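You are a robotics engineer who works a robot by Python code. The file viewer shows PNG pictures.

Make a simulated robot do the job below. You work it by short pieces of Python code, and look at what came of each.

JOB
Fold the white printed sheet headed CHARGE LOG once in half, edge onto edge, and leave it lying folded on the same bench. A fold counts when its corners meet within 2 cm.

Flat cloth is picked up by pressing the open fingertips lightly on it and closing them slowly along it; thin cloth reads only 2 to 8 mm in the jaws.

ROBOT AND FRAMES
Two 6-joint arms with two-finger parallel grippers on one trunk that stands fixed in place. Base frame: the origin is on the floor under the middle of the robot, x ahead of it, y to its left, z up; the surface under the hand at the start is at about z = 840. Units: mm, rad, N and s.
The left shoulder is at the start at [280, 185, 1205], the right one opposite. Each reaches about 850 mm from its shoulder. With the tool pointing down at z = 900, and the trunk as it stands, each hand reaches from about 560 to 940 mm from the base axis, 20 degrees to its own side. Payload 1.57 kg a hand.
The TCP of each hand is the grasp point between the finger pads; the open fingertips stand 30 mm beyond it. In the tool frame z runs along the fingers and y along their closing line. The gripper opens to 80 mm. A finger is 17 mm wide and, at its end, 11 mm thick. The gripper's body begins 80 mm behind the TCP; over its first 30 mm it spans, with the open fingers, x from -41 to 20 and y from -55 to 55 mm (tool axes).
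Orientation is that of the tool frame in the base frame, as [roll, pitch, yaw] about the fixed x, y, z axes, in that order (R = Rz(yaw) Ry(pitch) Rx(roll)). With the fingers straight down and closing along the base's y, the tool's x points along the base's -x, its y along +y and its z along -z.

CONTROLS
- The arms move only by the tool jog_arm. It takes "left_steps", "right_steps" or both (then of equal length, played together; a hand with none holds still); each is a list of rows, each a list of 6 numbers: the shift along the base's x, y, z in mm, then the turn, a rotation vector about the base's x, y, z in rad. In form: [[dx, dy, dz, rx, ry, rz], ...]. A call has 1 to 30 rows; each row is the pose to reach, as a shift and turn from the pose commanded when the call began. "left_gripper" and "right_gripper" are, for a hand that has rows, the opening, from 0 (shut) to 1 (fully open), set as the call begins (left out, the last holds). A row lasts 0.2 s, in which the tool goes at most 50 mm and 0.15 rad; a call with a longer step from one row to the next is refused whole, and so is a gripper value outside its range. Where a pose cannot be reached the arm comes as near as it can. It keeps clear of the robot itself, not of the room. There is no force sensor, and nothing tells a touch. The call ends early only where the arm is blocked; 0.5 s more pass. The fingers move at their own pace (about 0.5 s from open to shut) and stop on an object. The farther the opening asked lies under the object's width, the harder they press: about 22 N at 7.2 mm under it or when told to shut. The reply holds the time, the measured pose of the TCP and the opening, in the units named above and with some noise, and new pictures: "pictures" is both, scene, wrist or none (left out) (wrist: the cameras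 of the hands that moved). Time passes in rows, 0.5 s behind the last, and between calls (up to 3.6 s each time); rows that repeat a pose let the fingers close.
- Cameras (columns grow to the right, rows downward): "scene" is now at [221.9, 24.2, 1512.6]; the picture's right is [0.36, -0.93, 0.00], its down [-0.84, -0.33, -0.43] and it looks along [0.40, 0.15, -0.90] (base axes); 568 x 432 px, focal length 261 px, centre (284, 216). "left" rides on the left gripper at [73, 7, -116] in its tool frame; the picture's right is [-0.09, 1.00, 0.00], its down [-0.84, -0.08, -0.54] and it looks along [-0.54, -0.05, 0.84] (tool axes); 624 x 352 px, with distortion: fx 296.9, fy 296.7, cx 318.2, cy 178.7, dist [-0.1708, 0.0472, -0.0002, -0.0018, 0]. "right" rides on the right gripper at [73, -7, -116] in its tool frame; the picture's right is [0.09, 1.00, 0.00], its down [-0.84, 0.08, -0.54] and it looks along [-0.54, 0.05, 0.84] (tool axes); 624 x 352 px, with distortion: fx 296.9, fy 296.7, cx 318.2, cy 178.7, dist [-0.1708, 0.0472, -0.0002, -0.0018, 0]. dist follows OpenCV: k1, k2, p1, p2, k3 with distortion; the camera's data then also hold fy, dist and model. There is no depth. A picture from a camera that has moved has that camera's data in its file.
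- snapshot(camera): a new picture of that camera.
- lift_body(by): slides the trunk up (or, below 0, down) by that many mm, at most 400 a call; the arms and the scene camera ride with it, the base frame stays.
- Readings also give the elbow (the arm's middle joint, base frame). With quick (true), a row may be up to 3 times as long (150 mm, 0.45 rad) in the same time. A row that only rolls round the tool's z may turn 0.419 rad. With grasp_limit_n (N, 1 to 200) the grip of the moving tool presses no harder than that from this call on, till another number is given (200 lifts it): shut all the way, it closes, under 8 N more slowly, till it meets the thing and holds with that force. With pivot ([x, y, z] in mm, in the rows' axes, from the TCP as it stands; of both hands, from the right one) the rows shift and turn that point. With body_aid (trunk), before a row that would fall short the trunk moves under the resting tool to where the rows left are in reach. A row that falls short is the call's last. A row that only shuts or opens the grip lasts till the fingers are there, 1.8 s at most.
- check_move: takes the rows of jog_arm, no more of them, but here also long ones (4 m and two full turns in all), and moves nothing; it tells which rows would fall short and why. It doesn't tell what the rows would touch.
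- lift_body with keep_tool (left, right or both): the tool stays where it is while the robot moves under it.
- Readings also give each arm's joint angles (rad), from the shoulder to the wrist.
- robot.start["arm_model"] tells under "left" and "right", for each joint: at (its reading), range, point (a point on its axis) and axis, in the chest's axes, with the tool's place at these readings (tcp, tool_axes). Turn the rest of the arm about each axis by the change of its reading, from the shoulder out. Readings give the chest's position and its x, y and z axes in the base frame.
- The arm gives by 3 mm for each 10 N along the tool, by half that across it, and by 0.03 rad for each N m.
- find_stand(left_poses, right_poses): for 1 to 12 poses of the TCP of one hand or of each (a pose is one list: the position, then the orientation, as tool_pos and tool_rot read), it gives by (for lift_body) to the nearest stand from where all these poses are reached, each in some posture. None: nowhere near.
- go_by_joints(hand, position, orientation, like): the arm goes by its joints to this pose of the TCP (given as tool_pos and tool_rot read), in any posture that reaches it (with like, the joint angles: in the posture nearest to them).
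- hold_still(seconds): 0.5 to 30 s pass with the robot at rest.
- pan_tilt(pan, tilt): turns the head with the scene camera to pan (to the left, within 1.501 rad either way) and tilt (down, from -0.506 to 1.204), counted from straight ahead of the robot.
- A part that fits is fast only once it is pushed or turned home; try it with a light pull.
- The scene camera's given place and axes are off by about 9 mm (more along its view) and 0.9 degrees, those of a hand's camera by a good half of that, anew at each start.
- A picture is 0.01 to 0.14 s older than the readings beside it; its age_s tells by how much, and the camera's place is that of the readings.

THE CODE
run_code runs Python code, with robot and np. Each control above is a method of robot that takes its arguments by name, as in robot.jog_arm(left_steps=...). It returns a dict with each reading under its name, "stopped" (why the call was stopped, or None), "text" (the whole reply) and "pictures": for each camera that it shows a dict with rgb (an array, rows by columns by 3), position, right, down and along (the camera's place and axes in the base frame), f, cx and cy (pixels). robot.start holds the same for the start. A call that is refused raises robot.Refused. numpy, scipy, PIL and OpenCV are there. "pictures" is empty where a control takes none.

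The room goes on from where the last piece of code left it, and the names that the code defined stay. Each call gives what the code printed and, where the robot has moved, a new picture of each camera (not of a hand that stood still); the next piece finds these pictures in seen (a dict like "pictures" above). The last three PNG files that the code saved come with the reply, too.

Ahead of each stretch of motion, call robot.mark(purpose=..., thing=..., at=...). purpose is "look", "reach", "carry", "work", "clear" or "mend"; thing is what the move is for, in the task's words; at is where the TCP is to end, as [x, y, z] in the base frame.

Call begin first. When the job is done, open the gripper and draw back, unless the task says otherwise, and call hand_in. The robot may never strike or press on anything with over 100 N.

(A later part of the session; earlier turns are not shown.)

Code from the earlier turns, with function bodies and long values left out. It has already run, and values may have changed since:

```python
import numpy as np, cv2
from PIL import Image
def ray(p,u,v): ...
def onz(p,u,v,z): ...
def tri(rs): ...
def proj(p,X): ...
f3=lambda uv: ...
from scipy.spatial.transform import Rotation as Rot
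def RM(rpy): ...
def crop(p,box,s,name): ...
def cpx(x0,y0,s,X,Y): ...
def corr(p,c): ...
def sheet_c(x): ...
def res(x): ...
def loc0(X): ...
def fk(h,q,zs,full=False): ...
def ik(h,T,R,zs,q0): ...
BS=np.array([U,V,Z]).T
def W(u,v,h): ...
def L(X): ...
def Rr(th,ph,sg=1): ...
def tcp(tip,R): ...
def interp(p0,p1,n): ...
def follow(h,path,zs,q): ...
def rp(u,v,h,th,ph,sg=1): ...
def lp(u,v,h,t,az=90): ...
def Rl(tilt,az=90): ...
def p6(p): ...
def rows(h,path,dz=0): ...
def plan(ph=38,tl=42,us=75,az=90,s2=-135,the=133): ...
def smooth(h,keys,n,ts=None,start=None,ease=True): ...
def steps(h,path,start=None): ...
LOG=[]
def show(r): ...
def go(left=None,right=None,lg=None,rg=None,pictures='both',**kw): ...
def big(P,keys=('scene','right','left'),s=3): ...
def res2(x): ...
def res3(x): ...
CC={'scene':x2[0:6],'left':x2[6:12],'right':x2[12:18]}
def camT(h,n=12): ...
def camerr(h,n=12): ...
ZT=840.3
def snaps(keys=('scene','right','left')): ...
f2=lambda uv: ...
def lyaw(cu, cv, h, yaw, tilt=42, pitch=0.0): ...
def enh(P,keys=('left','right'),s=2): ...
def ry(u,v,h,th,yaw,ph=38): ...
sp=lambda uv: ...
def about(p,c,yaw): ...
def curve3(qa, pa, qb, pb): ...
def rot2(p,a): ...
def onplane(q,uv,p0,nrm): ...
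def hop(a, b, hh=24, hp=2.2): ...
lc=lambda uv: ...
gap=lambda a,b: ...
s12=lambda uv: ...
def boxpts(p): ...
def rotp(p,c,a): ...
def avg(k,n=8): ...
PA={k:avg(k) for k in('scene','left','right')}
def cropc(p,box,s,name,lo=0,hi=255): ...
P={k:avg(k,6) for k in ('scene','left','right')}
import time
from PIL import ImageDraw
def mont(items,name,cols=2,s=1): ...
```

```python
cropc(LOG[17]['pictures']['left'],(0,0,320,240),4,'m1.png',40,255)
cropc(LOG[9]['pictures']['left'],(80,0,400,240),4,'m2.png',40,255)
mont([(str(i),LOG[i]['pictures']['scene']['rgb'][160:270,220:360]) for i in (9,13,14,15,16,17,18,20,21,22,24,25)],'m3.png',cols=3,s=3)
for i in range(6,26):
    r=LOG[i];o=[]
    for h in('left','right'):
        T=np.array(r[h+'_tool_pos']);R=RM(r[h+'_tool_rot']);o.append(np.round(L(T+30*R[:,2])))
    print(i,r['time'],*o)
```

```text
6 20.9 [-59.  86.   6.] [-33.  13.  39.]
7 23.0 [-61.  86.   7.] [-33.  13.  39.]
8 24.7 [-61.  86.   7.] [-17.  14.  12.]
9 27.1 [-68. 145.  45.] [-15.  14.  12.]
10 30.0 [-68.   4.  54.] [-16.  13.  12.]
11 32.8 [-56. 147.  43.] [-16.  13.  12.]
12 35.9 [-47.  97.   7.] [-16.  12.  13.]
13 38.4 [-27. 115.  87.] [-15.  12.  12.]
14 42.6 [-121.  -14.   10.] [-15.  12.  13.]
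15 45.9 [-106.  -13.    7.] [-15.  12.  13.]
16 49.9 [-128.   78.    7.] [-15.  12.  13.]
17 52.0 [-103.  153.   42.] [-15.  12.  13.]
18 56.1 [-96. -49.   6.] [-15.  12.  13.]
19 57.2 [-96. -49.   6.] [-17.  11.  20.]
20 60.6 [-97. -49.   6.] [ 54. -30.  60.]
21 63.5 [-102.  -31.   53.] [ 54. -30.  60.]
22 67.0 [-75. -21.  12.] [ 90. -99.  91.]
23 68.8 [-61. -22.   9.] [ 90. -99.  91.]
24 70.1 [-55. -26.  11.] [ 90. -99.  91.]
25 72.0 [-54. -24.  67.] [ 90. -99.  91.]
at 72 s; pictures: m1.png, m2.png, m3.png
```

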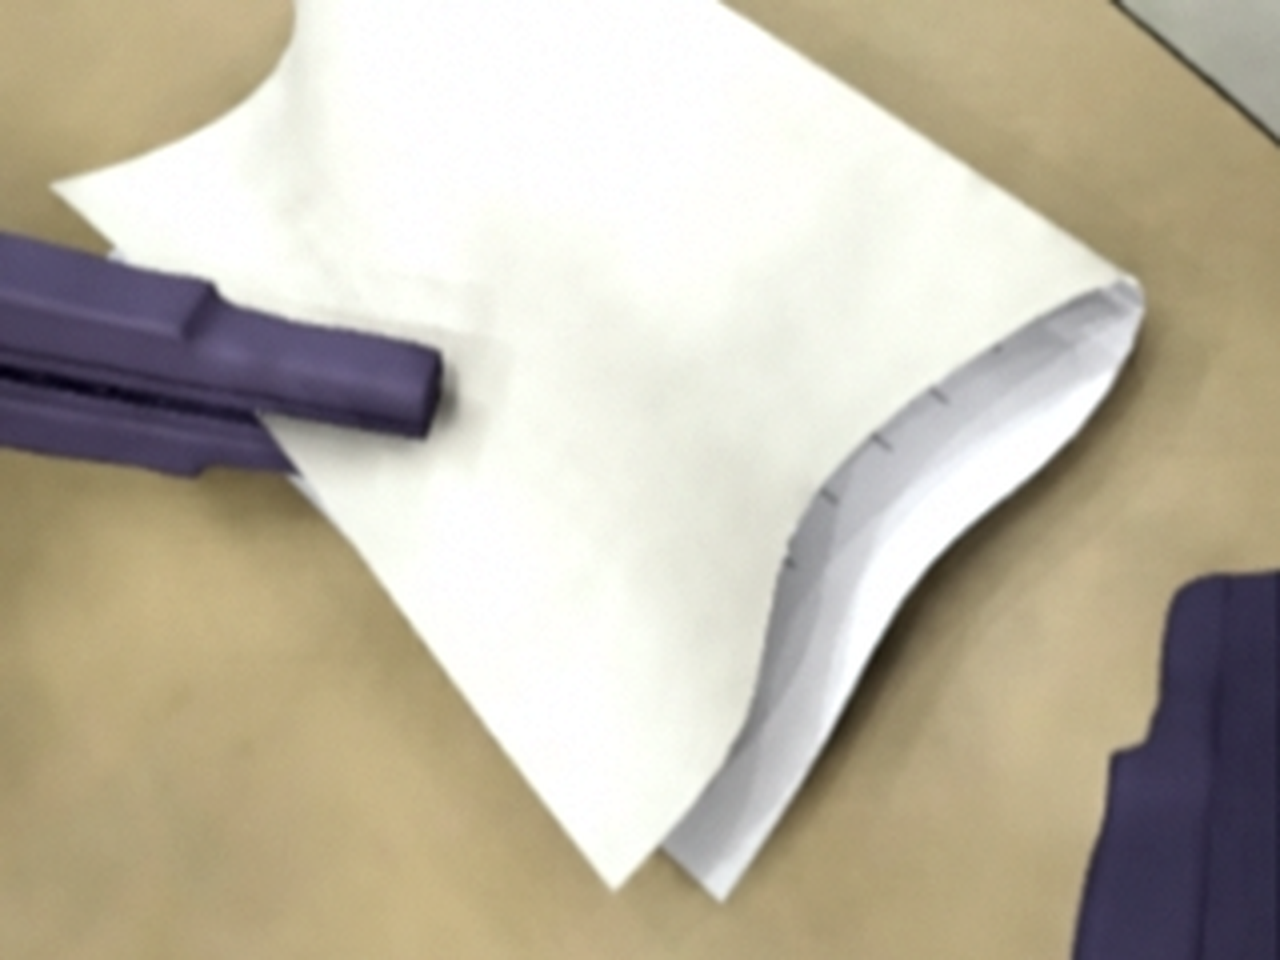

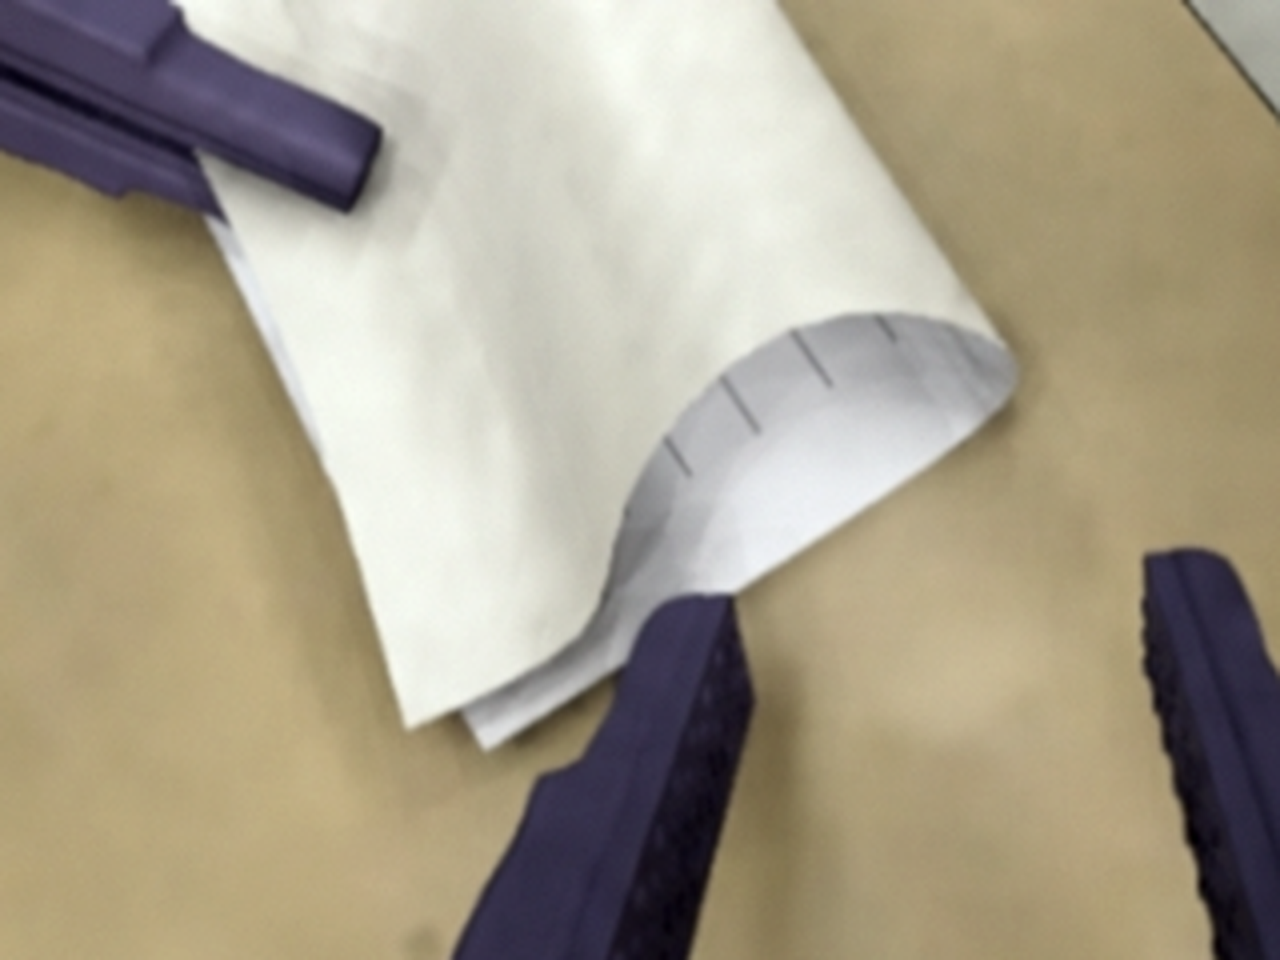

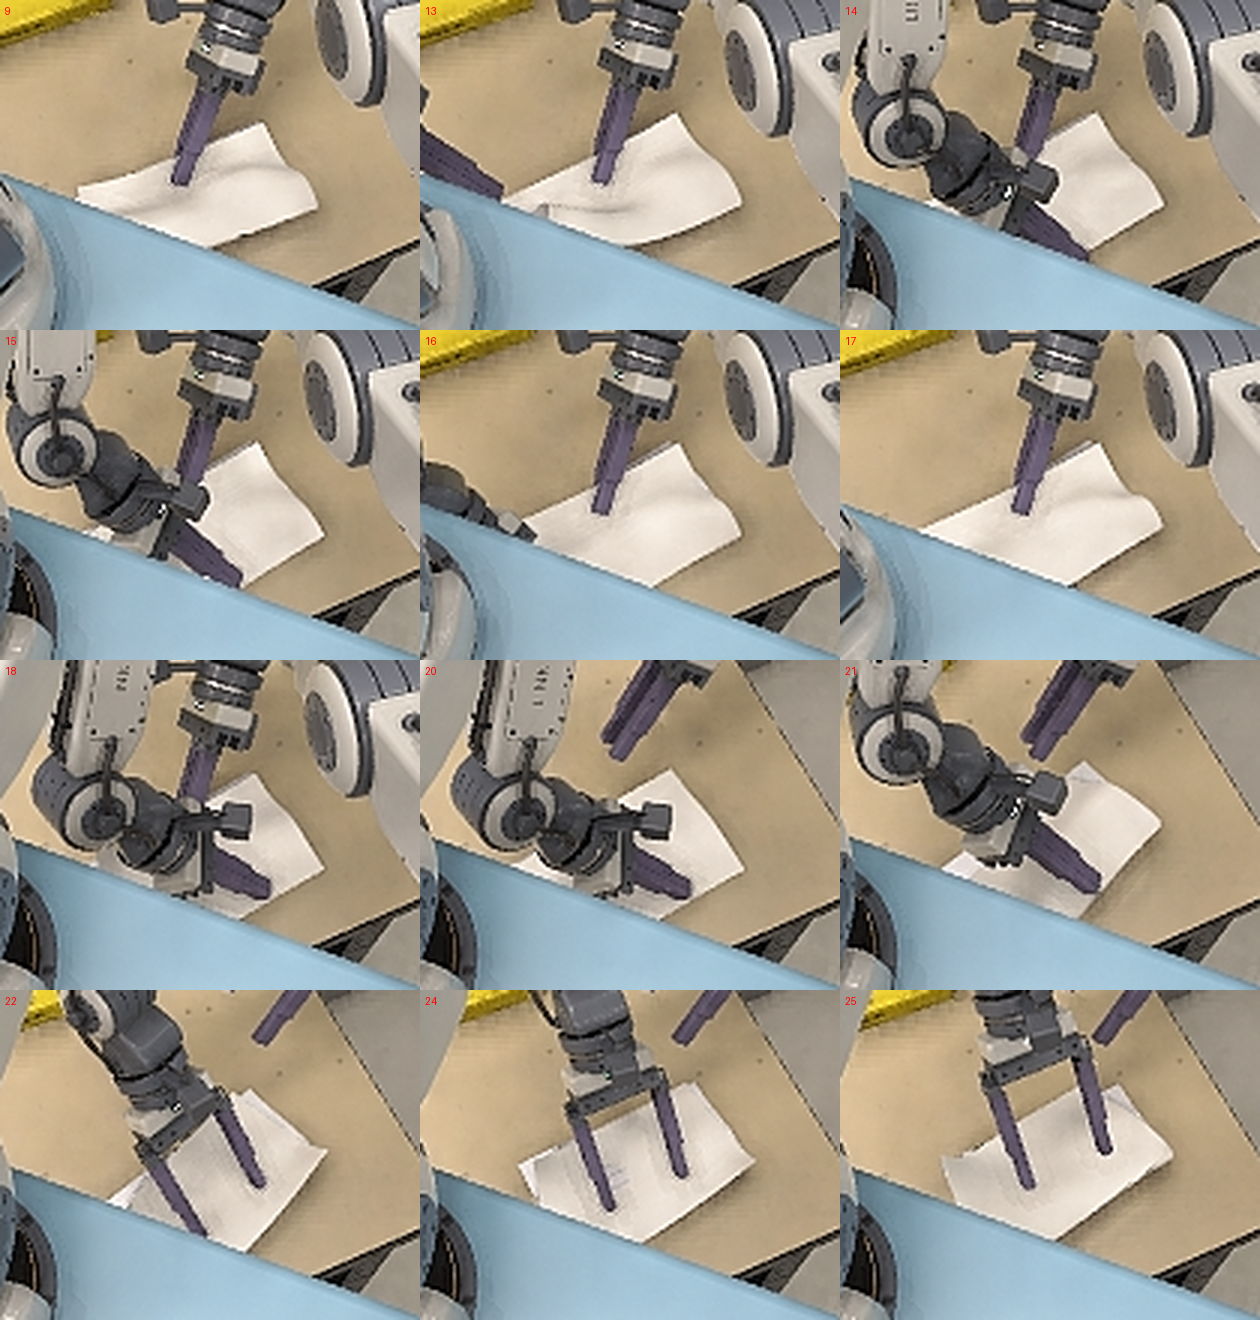

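```python
mont([(str(i)+k,LOG[i]['pictures'][k]['rgb']) for i,k in ((0,'left'),(3,'left'),(4,'right'),(5,'right'),(6,'right'),(8,'right'))],'m1.png')
mont([(str(i),LOG[i]['pictures']['scene']['rgb'][160:300,220:380]) for i in (0,3,4,5,6,8)],'m2.png',cols=3,s=3)
cropc(LOG[20]['pictures']['right'],(100,0,380,280),4,'m3.png',40,255)
import types
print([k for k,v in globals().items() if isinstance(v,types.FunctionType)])
```

```text
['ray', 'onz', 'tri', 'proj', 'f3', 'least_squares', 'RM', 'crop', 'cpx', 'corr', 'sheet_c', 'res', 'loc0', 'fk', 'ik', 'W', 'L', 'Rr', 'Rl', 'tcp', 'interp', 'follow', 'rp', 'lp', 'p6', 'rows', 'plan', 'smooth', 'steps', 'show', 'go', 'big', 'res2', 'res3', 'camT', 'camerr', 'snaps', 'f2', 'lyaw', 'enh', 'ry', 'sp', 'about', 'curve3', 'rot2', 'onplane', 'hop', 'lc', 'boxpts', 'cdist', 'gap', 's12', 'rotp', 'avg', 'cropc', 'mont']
at 72 s; pictures: m1.png, m2.png, m3.png
```

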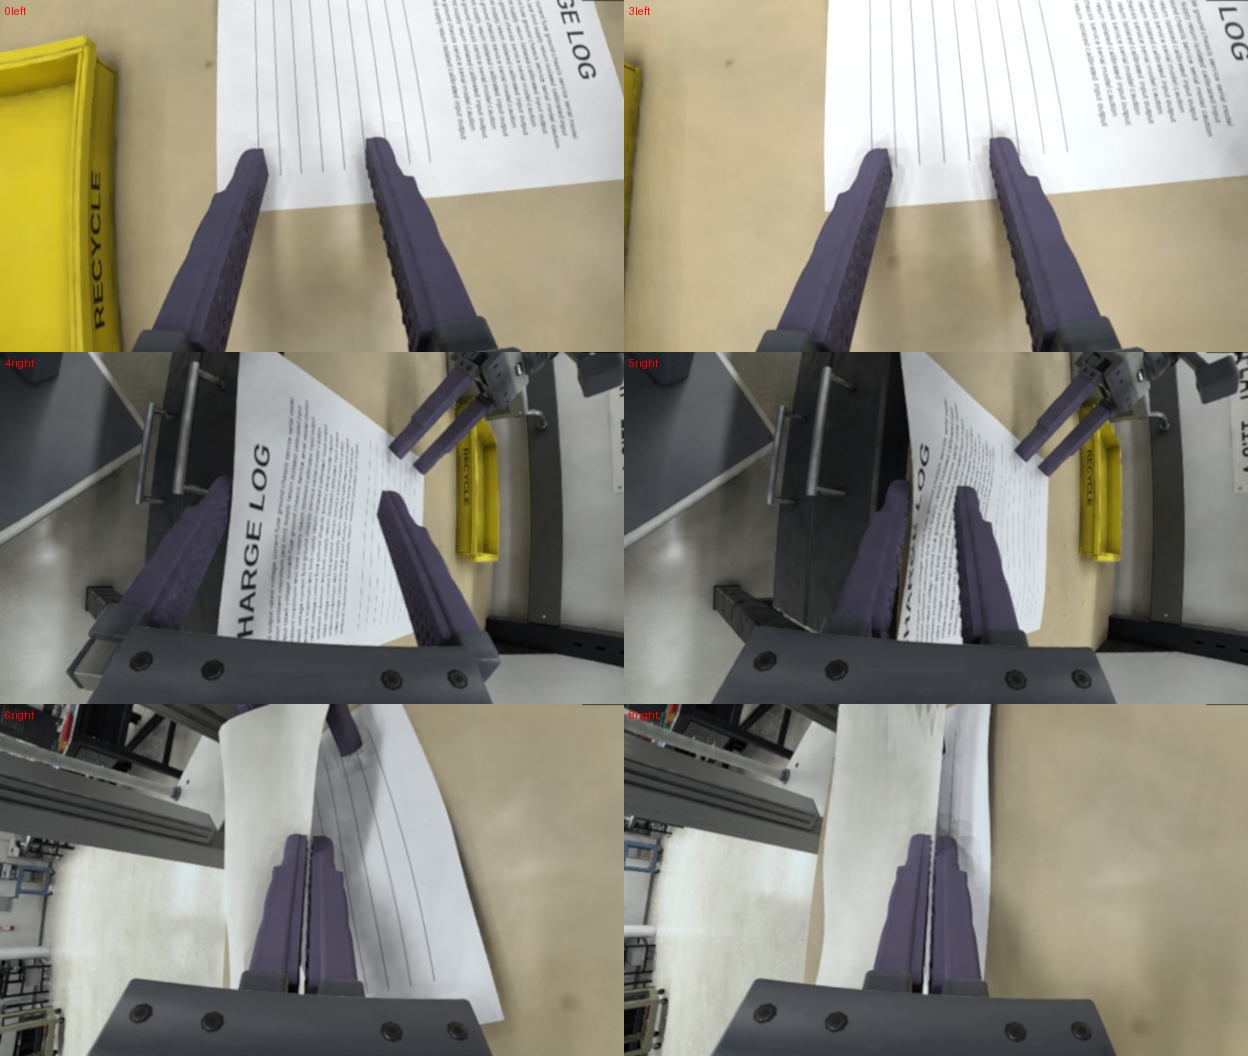

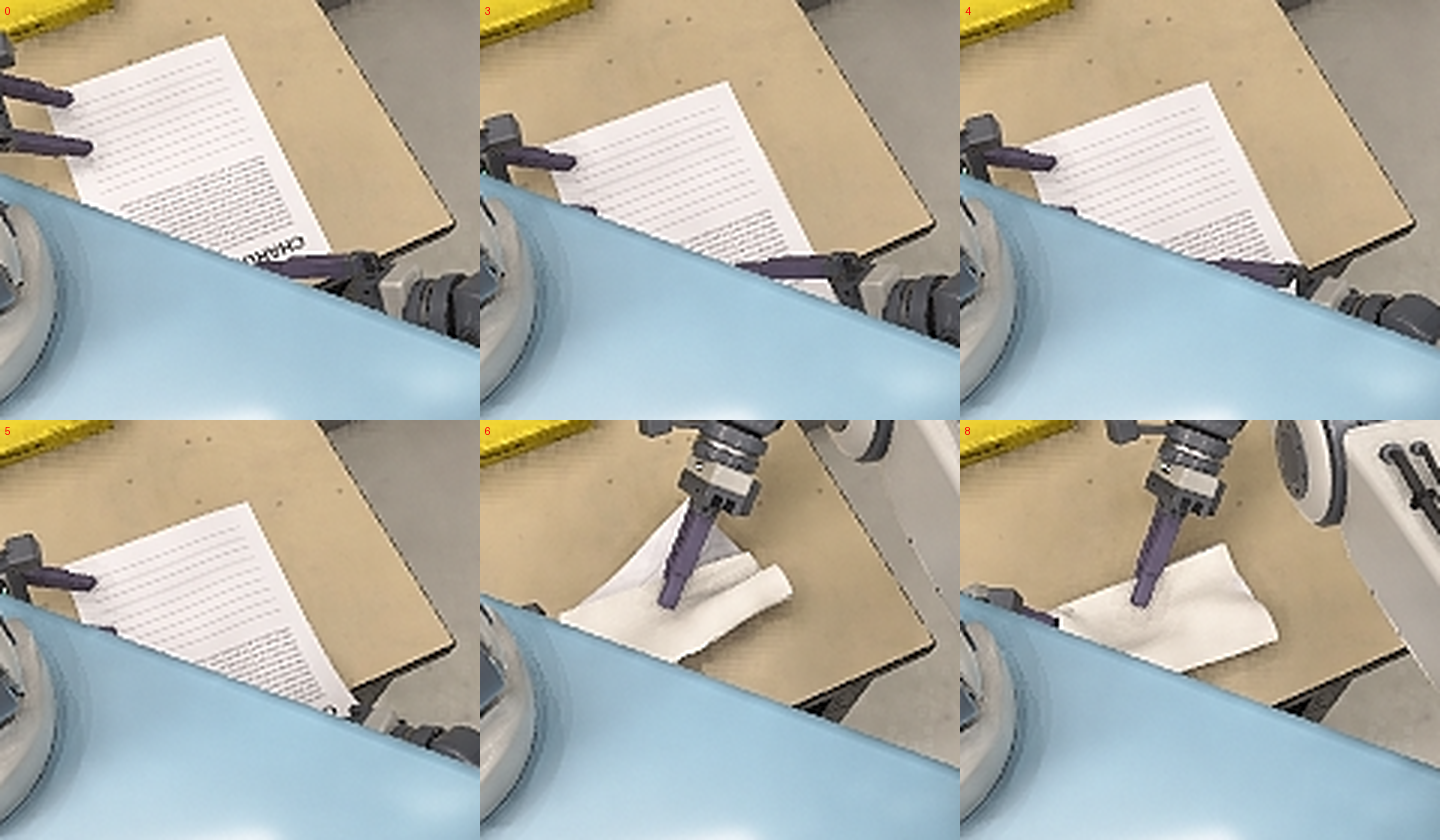

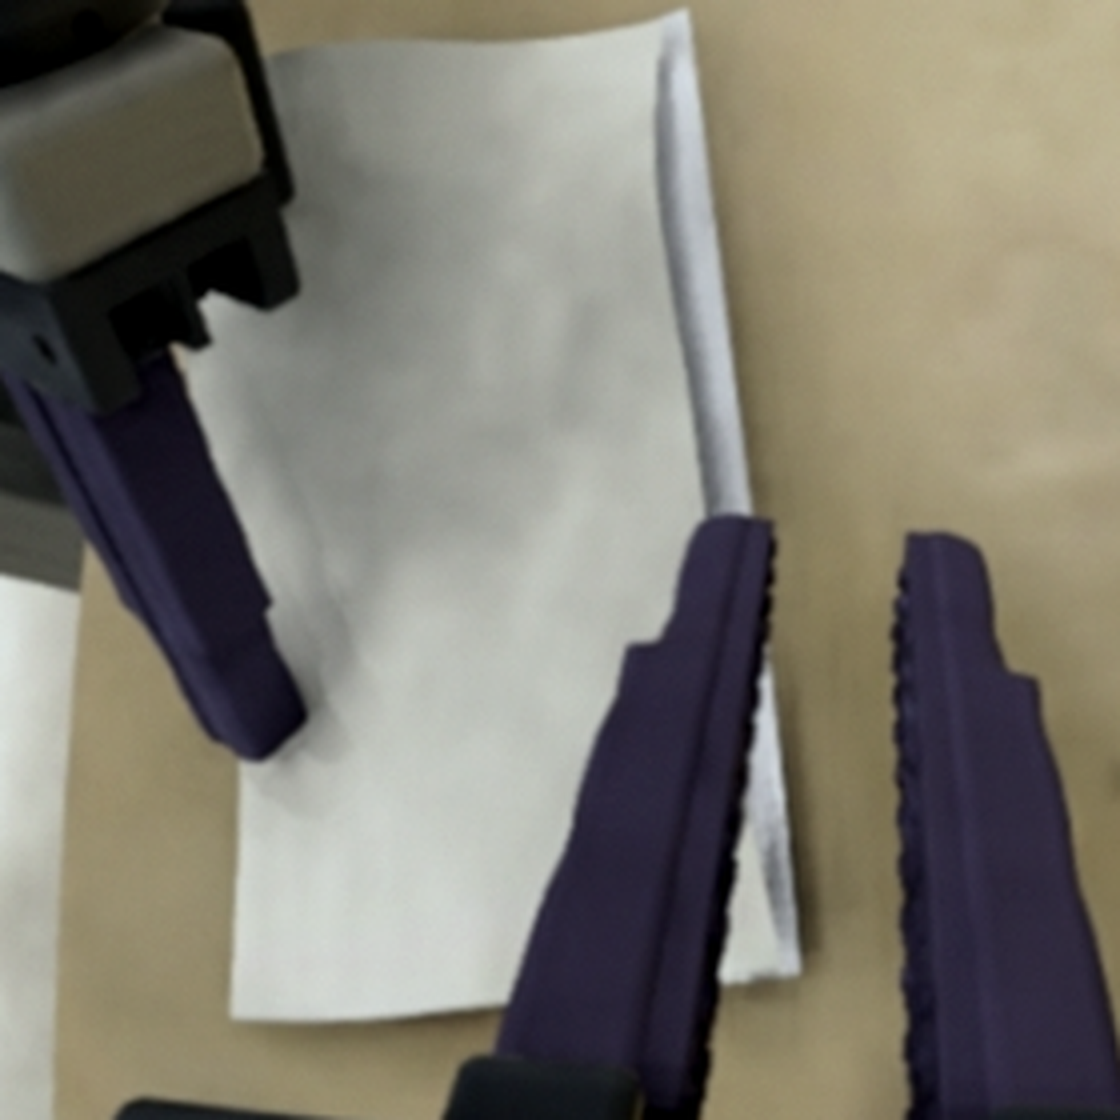

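```python
import scipy.sparse as sps
class Sheet:
    def __init__(s,nx=11,ny=9,diag='a',Lx=279.4,Ly=215.9):
        s.nx,s.ny=nx,ny
        I,J=np.meshgrid(np.arange(nx),np.arange(ny),indexing='ij');s.I,s.J=I.ravel(),J.ravel()
        s.X0=np.stack([s.I*Lx/(nx-1),s.J*Ly/(ny-1),0*s.I],1).astype(float);s.dx=Lx/(nx-1);s.dy=Ly/(ny-1)
        ix=lambda i,j:i*ny+j;T=[]
        for i in range(nx-1):
            for j in range(ny-1):
                a,b,c,d=ix(i,j),ix(i+1,j),ix(i+1,j+1),ix(i,j+1)
                t=diag if diag!='alt' else 'ab'[(i+j)%2]
                T+=[(a,b,c),(a,c,d)] if t=='a' else [(a,b,d),(b,c,d)]
        s.T=np.array(T);E={}
        for t in T:
            for k in range(3): E[(t[k],t[(k+1)%3])]=t[(k+2)%3]
        s.E=np.array(sorted({tuple(sorted(e)) for e in E}))
        s.H=np.array([(a,b,E[(a,b)],E[(b,a)]) for a,b in s.E if (a,b) in E and (b,a) in E])
        s.l0=np.linalg.norm(s.X0[s.E[:,0]]-s.X0[s.E[:,1]],axis=1)
        s.kw=np.sum((s.X0[s.H[:,0]]-s.X0[s.H[:,1]])**2,1)/(s.dx*s.dy)
        n=nx*ny;s.n=n
        m=np.zeros(n);np.add.at(m,s.T.ravel(),s.dx*s.dy/6);s.m=np.full(n,Lx*Ly/n)
        ne,nh=len(s.E),len(s.H)
        s.SE=sps.csr_matrix((np.r_[np.ones(ne),-np.ones(ne)],(np.r_[s.E[:,0],s.E[:,1]],np.r_[np.arange(ne),np.arange(ne)])),shape=(n,ne))
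        s.SH=sps.csr_matrix((np.ones(4*nh),(s.H.T.ravel(),np.arange(4*nh))),shape=(n,4*nh))
    def ang(s,X):
        x0,x1,x2,x3=(X[s.H[:,k]] for k in range(4))
        e=x1-x0;a=x2-x0;b=x3-x0
        n1=cr(e,a);n2=cr(b,e);le2=(e*e).sum(1);le=np.sqrt(le2)
        th=np.arctan2((cr(n2,n1)*e).sum(1)/le,(n1*n2).sum(1))
        g2=n1*(le/(n1*n1).sum(1))[:,None];g3=n2*(le/(n2*n2).sum(1))[:,None]
        ta=((a*e).sum(1)/le2)[:,None];tb=((b*e).sum(1)/le2)[:,None]
        g1=-ta*g2-tb*g3;g0=-g1-g2-g3
        return th,np.stack([g0,g1,g2,g3])
def cr(a,b): return np.stack([a[...,1]*b[...,2]-a[...,2]*b[...,1],a[...,2]*b[...,0]-a[...,0]*b[...,2],a[...,0]*b[...,1]-a[...,1]*b[...,0]],-1)
S=Sheet();X=S.X0+np.random.randn(S.n,3)*3
th,G=S.ang(X);d=np.random.randn(S.n,3)*1e-5
th2,_=S.ang(X+d);pred=sum((G[k]*d[S.H[:,k]]).sum(1) for k in range(4));print(np.abs(th2-th-pred).max(),np.abs(pred).max())
# 2-D chain: resting loop shapes for both bending laws
from scipy.optimize import minimize
def chain(Lg,law,th0,n=10,t=1.5):
    D=279.4/n;k=Lg**3/D
    def pos(p):
        a=p[1:];return np.r_[0,np.cumsum(np.cos(a))]*D,p[0]+np.r_[0,np.cumsum(np.sin(a))]*D
    def E(p):
        x,z=pos(p);dth=np.diff(p[1:]);eb=(1-np.cos(dth)) if law=='q' else .5*dth**2
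        return (k*eb.sum()+z.sum()*279.4/(n+1))/1e3
    fl=np.where(np.arange(n+1)>n/2,t,0)
    r=minimize(E,np.r_[0,th0],constraints=[{'type':'ineq','fun':lambda p:pos(p)[1]-fl},{'type':'eq','fun':lambda p:pos(p)[0][-1]}],method='SLSQP',options=dict(maxiter=500))
    x,z=pos(r.x);return np.round(np.degrees(np.diff(r.x[1:]))),np.round(z),round(x.max()),round(r.fun,2)
for law in 'qt':
    for Lg in (25,35,45,60):
        print(law,Lg,*chain(Lg,law,np.radians([0,0,0,0,30,120,190,205,205,195])))
```

```text
3.986898546586121e-12 3.1826076621103966e-06
q 25 [ -0.  -0.  -0.   2. 177.   2.   0.   0.   0.] [-0.  0.  0.  0.  0.  1.  1.  1.  1.  1.  1.] 140 1.33
q 35 [  0.   0.   0.   2. 177.   2.   0.  -0.   0.] [-0. -0. -0. -0. -0.  1.  1.  1.  1.  1.  1.] 140 3.28
q 45 [ -0.  -0.  -0.   2. 177.   2.  -0.   0.   0.] [0. 0. 0. 0. 0. 1. 2. 2. 2. 2. 2.] 140 6.73
q 60 [-0.  0. 12. 52. 82. 40. 19.  7.  1.] [-0. -0. -0. -0.  6. 31. 47. 44. 32. 17.  1.] 123 16.59
t 25 [ -0.  -0.  -0.   9. 168.  11.  -8.  -0.   0.] [-0.  0.  0.  0.  0.  4.  6.  2.  1.  1.  1.] 139 2.84
t 35 [  0.  -0.  -0.  43. 115.  45.   2. -16. -10.] [-0.  0.  0.  0.  0. 19. 30. 18.  6.  2.  2.] 132 6.03
t 45 [-0. -0. -0. 58. 85. 47. 16. -1. -6.] [ 0.  0.  0.  0.  0. 24. 40. 35. 23. 11.  1.] 127 9.96
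t 60 [-0. -0. 23. 56. 63. 44. 24. 11.  4.] [-0.  0.  0.  0. 11. 38. 56. 53. 39. 21.  2.] 115 17.62
at 72 s; pictures: none, as the robot has not moved
```

```python
class Sim:
    def __init__(s,S,X,Lg=60,law='q',mu=.6,mup=.5,yld=None,t=1.5,damp=6.):
        s.S,s.X,s.V=S,X.copy(),np.zeros_like(X);s.law=law;s.mu=mu;s.mup=mup;s.yld=yld;s.t=t;s.damp=damp
        s.k=9810*Lg**3*S.kw;s.th0=np.zeros(len(S.H));s.ks=1.5e6*S.m[0]*max(1,(Lg/60)**3*.6)
        s.dt=3.5e-4/np.sqrt(max(1,(Lg/60)**3*.8));s.pin={};s.fing=[];s.time=0
        s.prev=None;s.mid=(S.nx-1)//2
        # surface samples for the finger
        bs=[(a/4,b/4,1-a/4-b/4) for a in range(5) for b in range(5-a)];M={}
        for tt in S.T:
            for w in bs:
                key=tuple(np.round(np.array(w)@S.X0[tt,:2],1));M[key]=(tt,w)
        s.SW=np.zeros((len(M),S.n))
        for i,(tt,w) in enumerate(M.values()): s.SW[i,tt]=w
        s.SWs=sps.csr_matrix(s.SW);s.C=None
    def pairs(s):
        S,X=s.S,s.X;T=S.T;a,b,c=X[T[:,0]],X[T[:,1]],X[T[:,2]];e1=b-a;e2=c-a;n=cr(e1,e2);n2=(n*n).sum(1);nn=n/np.sqrt(n2)[:,None]
        g1=cr(e2,n)/n2[:,None];g2=cr(n,e1)/n2[:,None]
        d=X@nn.T-(a*nn).sum(1);w1=X@g1.T-(a*g1).sum(1);w2=X@g2.T-(a*g2).sum(1)
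        ti=S.I[T];opp=((S.I[:,None]>s.mid)&(ti.max(1)<=s.mid)[None])|((S.I[:,None]<s.mid)&(ti.min(1)>=s.mid)[None])
        far=np.abs(S.I[:,None]-ti.mean(1)[None])>1.2
        ok=(w1>=-.02)&(w2>=-.02)&(w1+w2<=1.02)&(d<s.t+3)&(d>-6)&opp&far
        vi,tj=np.nonzero(ok);vi,k=np.unique(vi,return_index=True);tj=tj[k]
        Wm=np.zeros((len(vi),S.n));r=np.arange(len(vi));Wm[r,vi]=1
        Wm[r,T[tj,0]]-=1-w1[vi,tj]-w2[vi,tj];Wm[r,T[tj,1]]-=w1[vi,tj];Wm[r,T[tj,2]]-=w2[vi,tj]
        s.C=(Wm,nn[tj])
    def run(s,T,fpath=None,pins=None):
        S=s.S;dt=s.dt;m=S.m[0];N=int(T/dt)
        for it in range(N):
            X,V=s.X,s.V
            e=X[S.E[:,1]]-X[S.E[:,0]];l=np.sqrt((e*e).sum(1));e/=l[:,None]
            dv=((V[S.E[:,1]]-V[S.E[:,0]])*e).sum(1)
            F=S.SE@(e*(s.ks*(l-S.l0)+m*150*dv)[:,None])
            th,G=S.ang(X)
            if s.prev is not None: th=th+2*np.pi*np.round((s.prev-th)/(2*np.pi))
            s.prev=th
            if s.yld is not None: s.th0=np.clip(s.th0,th-s.yld,th+s.yld)
            d=th-s.th0;tau=s.k*(np.sin(d) if s.law=='q' else d)
            F-=S.SH@(G*tau[None,:,None]).reshape(-1,3)
            F[:,2]-=9810*m
            V=(V+dt*F/m)*(1-s.damp*dt)
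            if it%6==0: s.pairs()
            if pins is not None: pi,px=pins(it/N)
            fs=[]
            if fpath is not None:
                c0=np.atleast_2d(fpath(it/N));c1=np.atleast_2d(fpath((it+1)/N));Y=s.SWs@X
                for c,cn in zip(c0,c1):
                    dd=Y-c;r=np.sqrt((dd*dd).sum(1));k=np.argsort(r)[:2]
                    for kk in k:
                        if r[kk]<7.5: fs.append([s.SW[kk],dd[kk]/r[kk],r[kk]-7,(cn-c)/dt,np.zeros(3)])
            Wm,nn=s.C;lam=np.zeros((len(Wm),3));lf=np.zeros_like(V)
            if len(Wm): gp=((Wm@X)*nn).sum(1)-s.t;wi=.5/(Wm*Wm).sum(1)
            for k in range(3):
                for f in fs:
                    w,n,g,vf,lm=f;vr=w@V-vf+n*(g/dt if g>0 else .03*g/dt);p=lm-vr/(w@w);pn=max(p@n,0);pt=p-(p@n)*n
                    pt*=min(1,1.2*pn/(np.linalg.norm(pt)+1e-9));p=pn*n+pt;V+=np.outer(w,p-lm);f[4]=p
                if len(Wm):
                    vr=Wm@V+nn*np.where(gp>0,gp/dt,.03*gp/dt)[:,None];p=lam-vr*wi[:,None];pn=(p*nn).sum(1);pt=p-pn[:,None]*nn;pn=np.maximum(pn,0)
                    pt*=np.minimum(1,s.mup*pn/(np.sqrt((pt*pt).sum(1))+1e-9))[:,None];p=pn[:,None]*nn+pt;V+=Wm.T@(p-lam);lam=p
                p=lf-V;p[:,2]-=X[:,2]/dt;p[:,2]=np.maximum(p[:,2],0)
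                p[:,:2]*=np.minimum(1,s.mu*p[:,2]/(np.hypot(p[:,0],p[:,1])+1e-9))[:,None];V+=p-lf;lf=p
                if not fs and not len(Wm): break
            if pins is not None: V[pi]=(px-X[pi])/dt*.2
            s.V=V;s.X=X+dt*V
        s.time+=T;return s
    def rep(s):
        S,X=s.S,s.X.reshape(s.S.nx,s.S.ny,3)
        return 'C-B %s D-A %s crestR %d crestL %d hA %d vmax %d'%(np.round(X[-1,0]-X[0,0]),np.round(X[-1,-1]-X[0,-1]),X[:-1,0,2].max(),X[:-2,-1,2].max(),X[0,-1,2],np.abs(s.V).max())
def fromang(S,angs,u0=34.5,v0=-25,rot=3.5):
    # bottom runs from the far edge toward -u; printed (inner) side up
    a=np.radians(np.r_[0,np.cumsum(angs)]);x=np.r_[0,np.cumsum(np.cos(a))]*S.dx;z=np.r_[0,np.cumsum(np.sin(a))]*S.dx
    X=np.stack([-x[S.I],-(S.J*S.dy-107.95),z[S.I]],1)
    X=Rot.from_euler('z',rot,degrees=True).apply(X)+[u0,v0,0];return X
def rep(s):
    X=s.X.reshape(s.S.nx,s.S.ny,3)   # j=0 is the left side, j=-1 the right
    return 'C-B %s D-A %s crestR %d crestL %d hA %d vmax %d'%(np.round(X[-1,-1]-X[0,-1]),np.round(X[-1,0]-X[0,0]),X[:-2,-1,2].max(),X[:-2,0,2].max(),X[0,0,2],np.abs(s.V).max())
t0=time.time()
for dg in('a','alt'):
  S=Sheet(diag=dg)
  for law,Lg,an in(('q',60,[0,0,12,52,82,40,19,7,1]),('t',42,[0,0,0,58,85,47,16,-1,-6])):
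    s=Sim(S,fromang(S,an),Lg,law).run(1.0);print(dg,law,Lg,rep(s),round(time.time()-t0))
```

```text
a q 60 C-B [-54. -48.   7.] D-A [ 30. -60.   0.] crestR 44 crestL 54 hA 0 vmax 5 2
a t 42 C-B [-21. -22.   0.] D-A [ 15. -23.   0.] crestR 33 crestL 35 hA 0 vmax 4 5
alt q 60 C-B [-4. -0.  1.] D-A [-4. -0.  1.] crestR 51 crestL 51 hA 0 vmax 2 7
alt t 42 C-B [-0.  0.  2.] D-A [-0. -0.  2.] crestR 38 crestL 38 hA 0 vmax 6 9
at 72 s; pictures: none, as the robot has not moved
```

```python
def subdiv(S,X,n=2):
    A=X.reshape(S.nx,S.ny,3)
    def cs(A):
        B=np.zeros((2*len(A)-1,)+A.shape[1:]);B[1::2]=(A[:-1]+A[1:])/2;B[0]=A[0];B[-1]=A[-1];B[2:-1:2]=(A[:-2]+6*A[1:-1]+A[2:])/8;return B
    for k in range(n): A=cs(cs(A).transpose(1,0,2)).transpose(1,0,2)
    return A
def render(S,X,q,base=None,s=1):
    A=subdiv(S,X);Wd=np.array([W(*p) for p in A.reshape(-1,3)+[0,0,1]]);uv=proj(q,Wd).reshape(A.shape[:2]+(2,));Wd=Wd.reshape(A.shape)
    im=np.full(q['rgb'].shape,(190,165,115),np.uint8) if base is None else base.copy()
    c=(Wd[:-1,:-1]+Wd[1:,1:])/2;n=cr(Wd[1:,:-1]-Wd[:-1,1:],Wd[1:,1:]-Wd[:-1,:-1]);n/=np.linalg.norm(n,axis=2)[...,None]
    vw=np.array(q['position'])-c;dist=np.linalg.norm(vw,axis=2);fr=(n*vw).sum(2)>0
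    for k in np.argsort(-dist.ravel()):
        i,j=divmod(k,dist.shape[1]);p=np.array([uv[i,j],uv[i+1,j],uv[i+1,j+1],uv[i,j+1]])
        if np.abs(p).max()>2000: continue
        g=150+100*abs(n[i,j,2])**2;col=(g*.85,g*.85,g) if fr[i,j] else (g,g,g*.95)
        cv2.fillConvexPoly(im,np.round(p*16).astype(np.int32),col,cv2.LINE_8,4)
    return im
def outline(S,X,q,col=(255,0,0),base=None):
    A=subdiv(S,X);B=np.r_[A[0],A[:,-1],A[-1,::-1],A[::-1,0]];im=(q['rgb'] if base is None else base).copy()
    for C in (B,A[len(A)//2]):
        uv=proj(q,np.array([W(*p) for p in C+[0,0,1]]));cv2.polylines(im,[np.round(uv*16).astype(np.int32)],False,col,1,cv2.LINE_AA,4)
    return im
closed=[0,0,0,2,177,1.5,0,0,0]
t0=time.time();RES={}
for dg in('b','alt'):
  S=Sheet(diag=dg)
  for law,Lg,y in(('q',60,None),('q',80,None),('t',42,None),('t',60,1.9),('t',70,1.2)):
    s=Sim(S,fromang(S,closed),Lg,law,yld=y).run(1.0);RES[dg,law,Lg]=s;print(dg,law,Lg,y,rep(s),round(time.time()-t0))
```

```text
b q 60 None C-B [-0. -0.  1.] D-A [-0. -0.  1.] crestR 1 crestL 1 hA 0 vmax 0 2
b q 80 None C-B [-0.  0.  1.] D-A [-0.  0.  1.] crestR 1 crestL 1 hA 0 vmax 0 4
b t 42 None C-B [10. 41.  0.] D-A [-50.  29.   0.] crestR 37 crestL 33 hA 0 vmax 7 6
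b t 60 1.9 C-B [ 4. 15. -0.] D-A [-17.  13.   2.] crestR 32 crestL 29 hA 0 vmax 9 8
b t 70 1.2 C-B [2. 6. 0.] D-A [-6.  5.  2.] crestR 20 crestL 19 hA 0 vmax 14 10
alt q 60 None C-B [-0. -0.  1.] D-A [-0. -0.  1.] crestR 1 crestL 1 hA 0 vmax 0 12
alt q 80 None C-B [-0. -0.  1.] D-A [-0. -0.  1.] crestR 1 crestL 1 hA 0 vmax 0 15
alt t 42 None C-B [-14.  -1.   1.] D-A [-14.  -1.   1.] crestR 39 crestL 39 hA 0 vmax 29 16
alt t 60 1.9 C-B [-7. -0.  1.] D-A [-7. -0.  1.] crestR 29 crestL 29 hA 0 vmax 20 18
alt t 70 1.2 C-B [-3. -0.  1.] D-A [-3. -0.  1.] crestR 19 crestL 19 hA 0 vmax 7 20
at 72 s; pictures: none, as the robot has not moved
```

```python
def press(s,p,h0=60,h1=10,T=.5,dp=(0,0),lift=True,hold=.15):
    a=np.array([p[0]-dp[0],p[1]-dp[1],h0]);b=np.array([p[0],p[1],h1])
    s.run(T,lambda x:a+(b-a)*x);s.run(hold,lambda x:b);o=rep(s);s.Xp=s.X.copy()
    if lift:
        c=np.array([p[0],p[1],90.]);s.run(T,lambda x:b+(c-b)*x);s.run(.6)
    return o
t0=time.time();RES2={}
for dg in('b','alt'):
  S=Sheet(diag=dg)
  for law,Lg,y in(('q',60,None),('q',75,None),('q',95,None)):
    s=Sim(S,fromang(S,[0,0,12,52,82,40,19,7,1]),Lg,law,yld=y,mu=.8)
    s.run(.05)
    o=press(s,(-75,-125),h1=22,T=.3);RES2[dg,law,Lg]=s;print(dg,law,Lg,'|',o,'|',rep(s),round(time.time()-t0))
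```

```text
b q 60 | C-B [20. 61. -0.] D-A [-59.  40.   7.] crestR 54 crestL 44 hA 0 vmax 21 | C-B [20. 61. -0.] D-A [-59.  40.   7.] crestR 54 crestL 44 hA 0 vmax 1 3
b q 75 | C-B [-44.  51. 120.] D-A [-125.   28.  105.] crestR 109 crestL 71 hA 0 vmax 831 | C-B [-278.  -23.    0.] D-A [-278.  -23.   -0.] crestR 0 crestL 0 hA 0 vmax 0 6
b q 95 | C-B [-262.    7.   85.] D-A [-268.    5.   56.] crestR 64 crestL 28 hA 0 vmax 2050 | C-B [-279.   -2.    0.] D-A [-279.   -2.    0.] crestR 0 crestL 0 hA 0 vmax 0 11
alt q 60 | C-B [10.  6. -0.] D-A [-3.  5.  3.] crestR 25 crestL 40 hA 0 vmax 215 | C-B [-21.  -1.   1.] D-A [-21.  -1.   1.] crestR 44 crestL 44 hA 0 vmax 10 15
alt q 75 | C-B [-52.  53. 120.] D-A [-194.  -37.  146.] crestR 71 crestL 90 hA 0 vmax 861 | C-B [-274.  -55.    0.] D-A [-274.  -55.    0.] crestR 0 crestL 0 hA 0 vmax 0 19
alt q 95 | C-B [-273.  -17.   55.] D-A [-266.  -17.   56.] crestR 46 crestL 26 hA 0 vmax 1864 | C-B [-278.  -25.    0.] D-A [-278.  -25.   -0.] crestR 0 crestL 0 hA 0 vmax 0 23
at 72 s; pictures: none, as the robot has not moved
```

```python
q=corr(LOG[4]['pictures']['right'],CC['right']);print(L(q['position']))
qs=corr(LOG[4]['pictures']['scene'],CC['scene']);ql=corr(LOG[3]['pictures']['left'],CC['left'])
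im=cv2.resize(q['rgb'],None,fx=2,fy=2,interpolation=cv2.INTER_LANCZOS4)
B=L(onz(qs,220+(1208-960)/3,160+82/3,ZT+1));A=L(onz(ql,825-624,211,ZT+1));print(A,B)
ex=(A-B)/np.linalg.norm(A-B);n=np.array([ex[1],-ex[0],0])
for dz,col in((1,(255,0,0)),(-7,(0,0,255))):
    pts=np.array([W(*(B+ex*t-n*279.4+[0,0,dz-1])) for t in np.linspace(0,215.9,12)])
    for p in proj(q,pts): cv2.circle(im,(int(p[0]*2+.5),int(p[1]*2+.5)),2,col,-1)
for a,b in((A,B),(A,A-n*279.4),(B,B-n*279.4)):
    for p in proj(q,np.array([W(*x) for x in np.linspace(a,b,12)])): cv2.circle(im,(int(p[0]*2+.5),int(p[1]*2+.5)),2,(0,200,0),-1)
Image.fromarray(im).save('m1.png')
cropc(P['left'],(130,230,560,345),3,'m2.png',60,230)
cropc(P['right'],(140,0,340,220),5,'m3.png',40,230)
```

```text
[-283.66  -23.5   143.37]
[ 71.29 109.     1.  ] [  69.06 -107.12    1.  ]
at 72 s; pictures: m1.png, m2.png, m3.png
```

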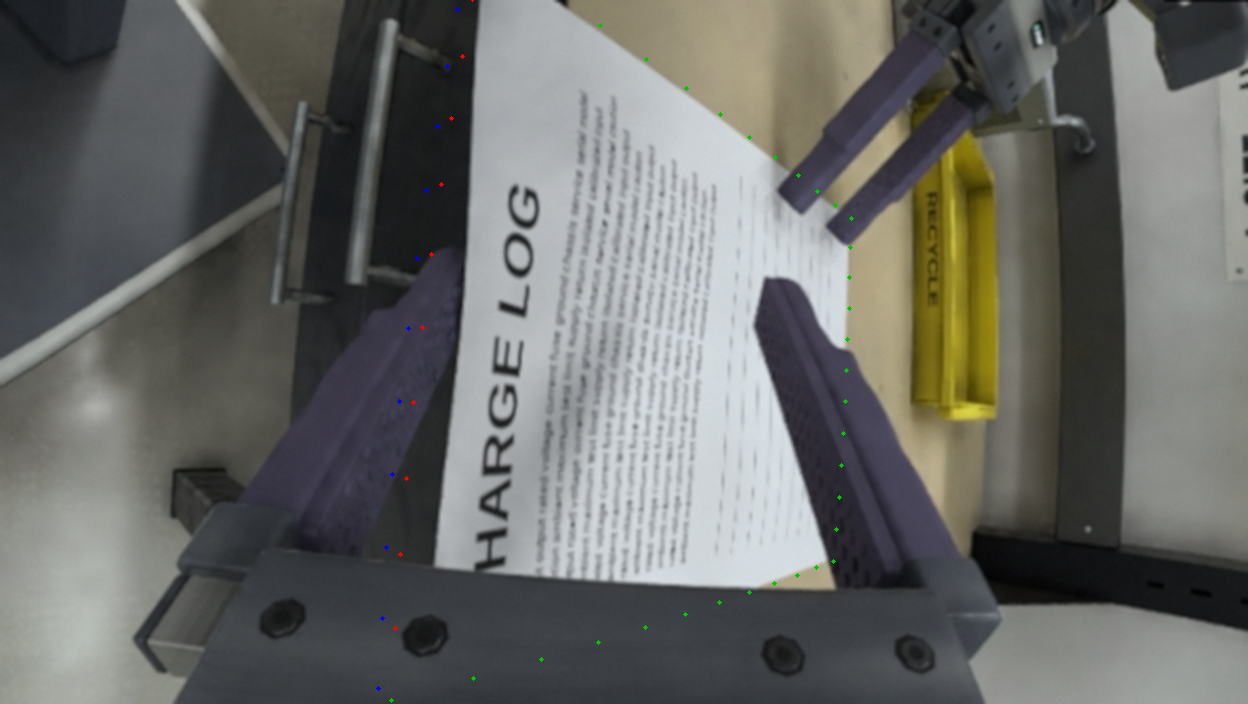

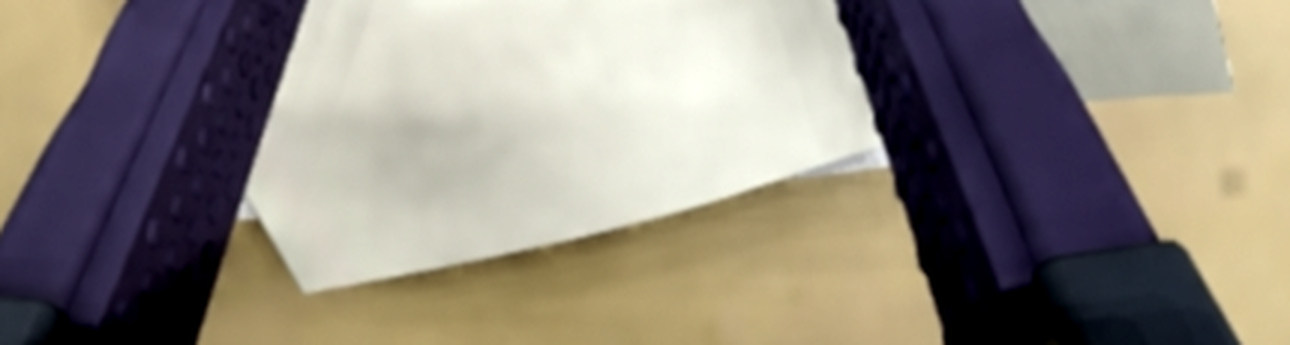

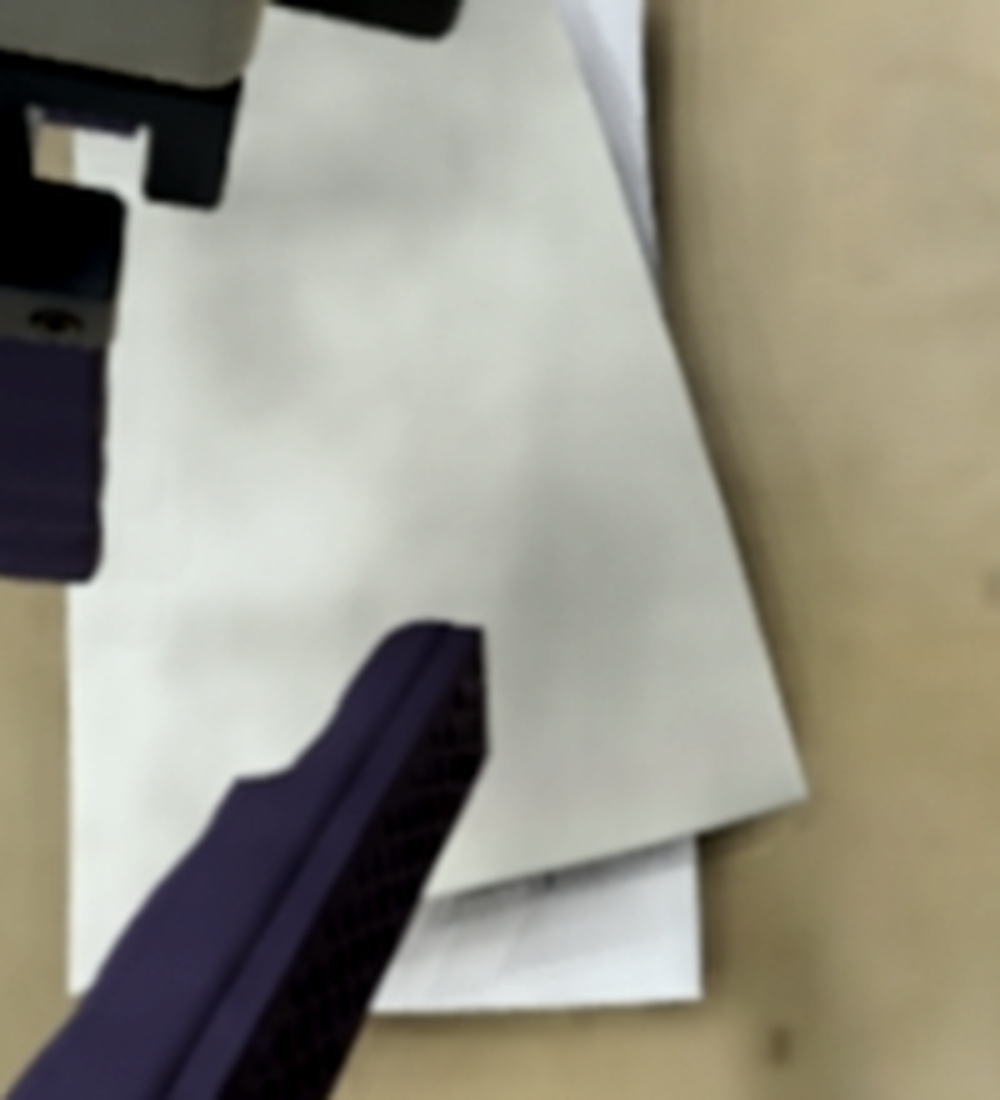

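```python
r=LOG[17];T=np.array(r['right_tool_pos']);R=RM(r['right_tool_rot']);tip=L(T+30*R[:,2]);Rl_=BS.T@R
print(tip,'\nx',Rl_[:,0],'y',Rl_[:,1],'z',Rl_[:,2])
q17=corr(r['pictures']['left'],CC['left']);s17=corr(r['pictures']['scene'],CC['scene']);print('cam',L(q17['position']))
c4=lambda uv:((uv[0]+.5)/4-.5,(uv[1]+.5)/4-.5)
for nm,uv in(('D',(615,888)),('C',(52,186)),('edge at finger',(258,412))):
    print(nm,L(onplane(q17,c4(uv),T,R[:,1])),[np.round(L(onz(q17,*c4(uv),ZT+h))) for h in(1,20,40)])
for nm,uv in(('A',(722,900)),('apex',(1143,305))): print(nm,[np.round(L(onz(q17,*c4(uv),ZT+h))) for h in(1,10,20)])
cropc(r['pictures']['scene'],(230,170,350,260),8,'m1.png',40,255)
cropc(LOG[20]['pictures']['scene'],(230,170,350,260),8,'m2.png',40,255)
cropc(LOG[21]['pictures']['scene'],(230,170,350,260),8,'m3.png',40,255)
```

```text
[-15.32  12.22  13.35] 
x [0.28 0.83 0.48] y [ 0.76  0.11 -0.64] z [-0.59  0.54 -0.6 ]
cam [-89.17 190.74 191.02]
D [-10.61 120.91  37.81] [array([  8., 104.,   1.]), array([ -1., 113.,  20.]), array([-12., 122.,  40.])]
C [ 14.14 -72.99  33.07] [array([  35., -127.,    1.]), array([ 23., -95.,  20.]), array([ 10., -61.,  40.])]
edge at finger [ 2.62  3.49 32.88] [array([ 21., -34.,   1.]), array([ 10., -12.,  20.]), array([-2., 12., 40.])]
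A [array([ -7., 119.,   1.]), array([-11., 122.,  10.]), array([-15., 126.,  20.])]
apex [array([-129.,   85.,    1.]), array([-128.,   90.,   10.]), array([-125.,   95.,   20.])]
at 72 s; pictures: m1.png, m2.png, m3.png
```

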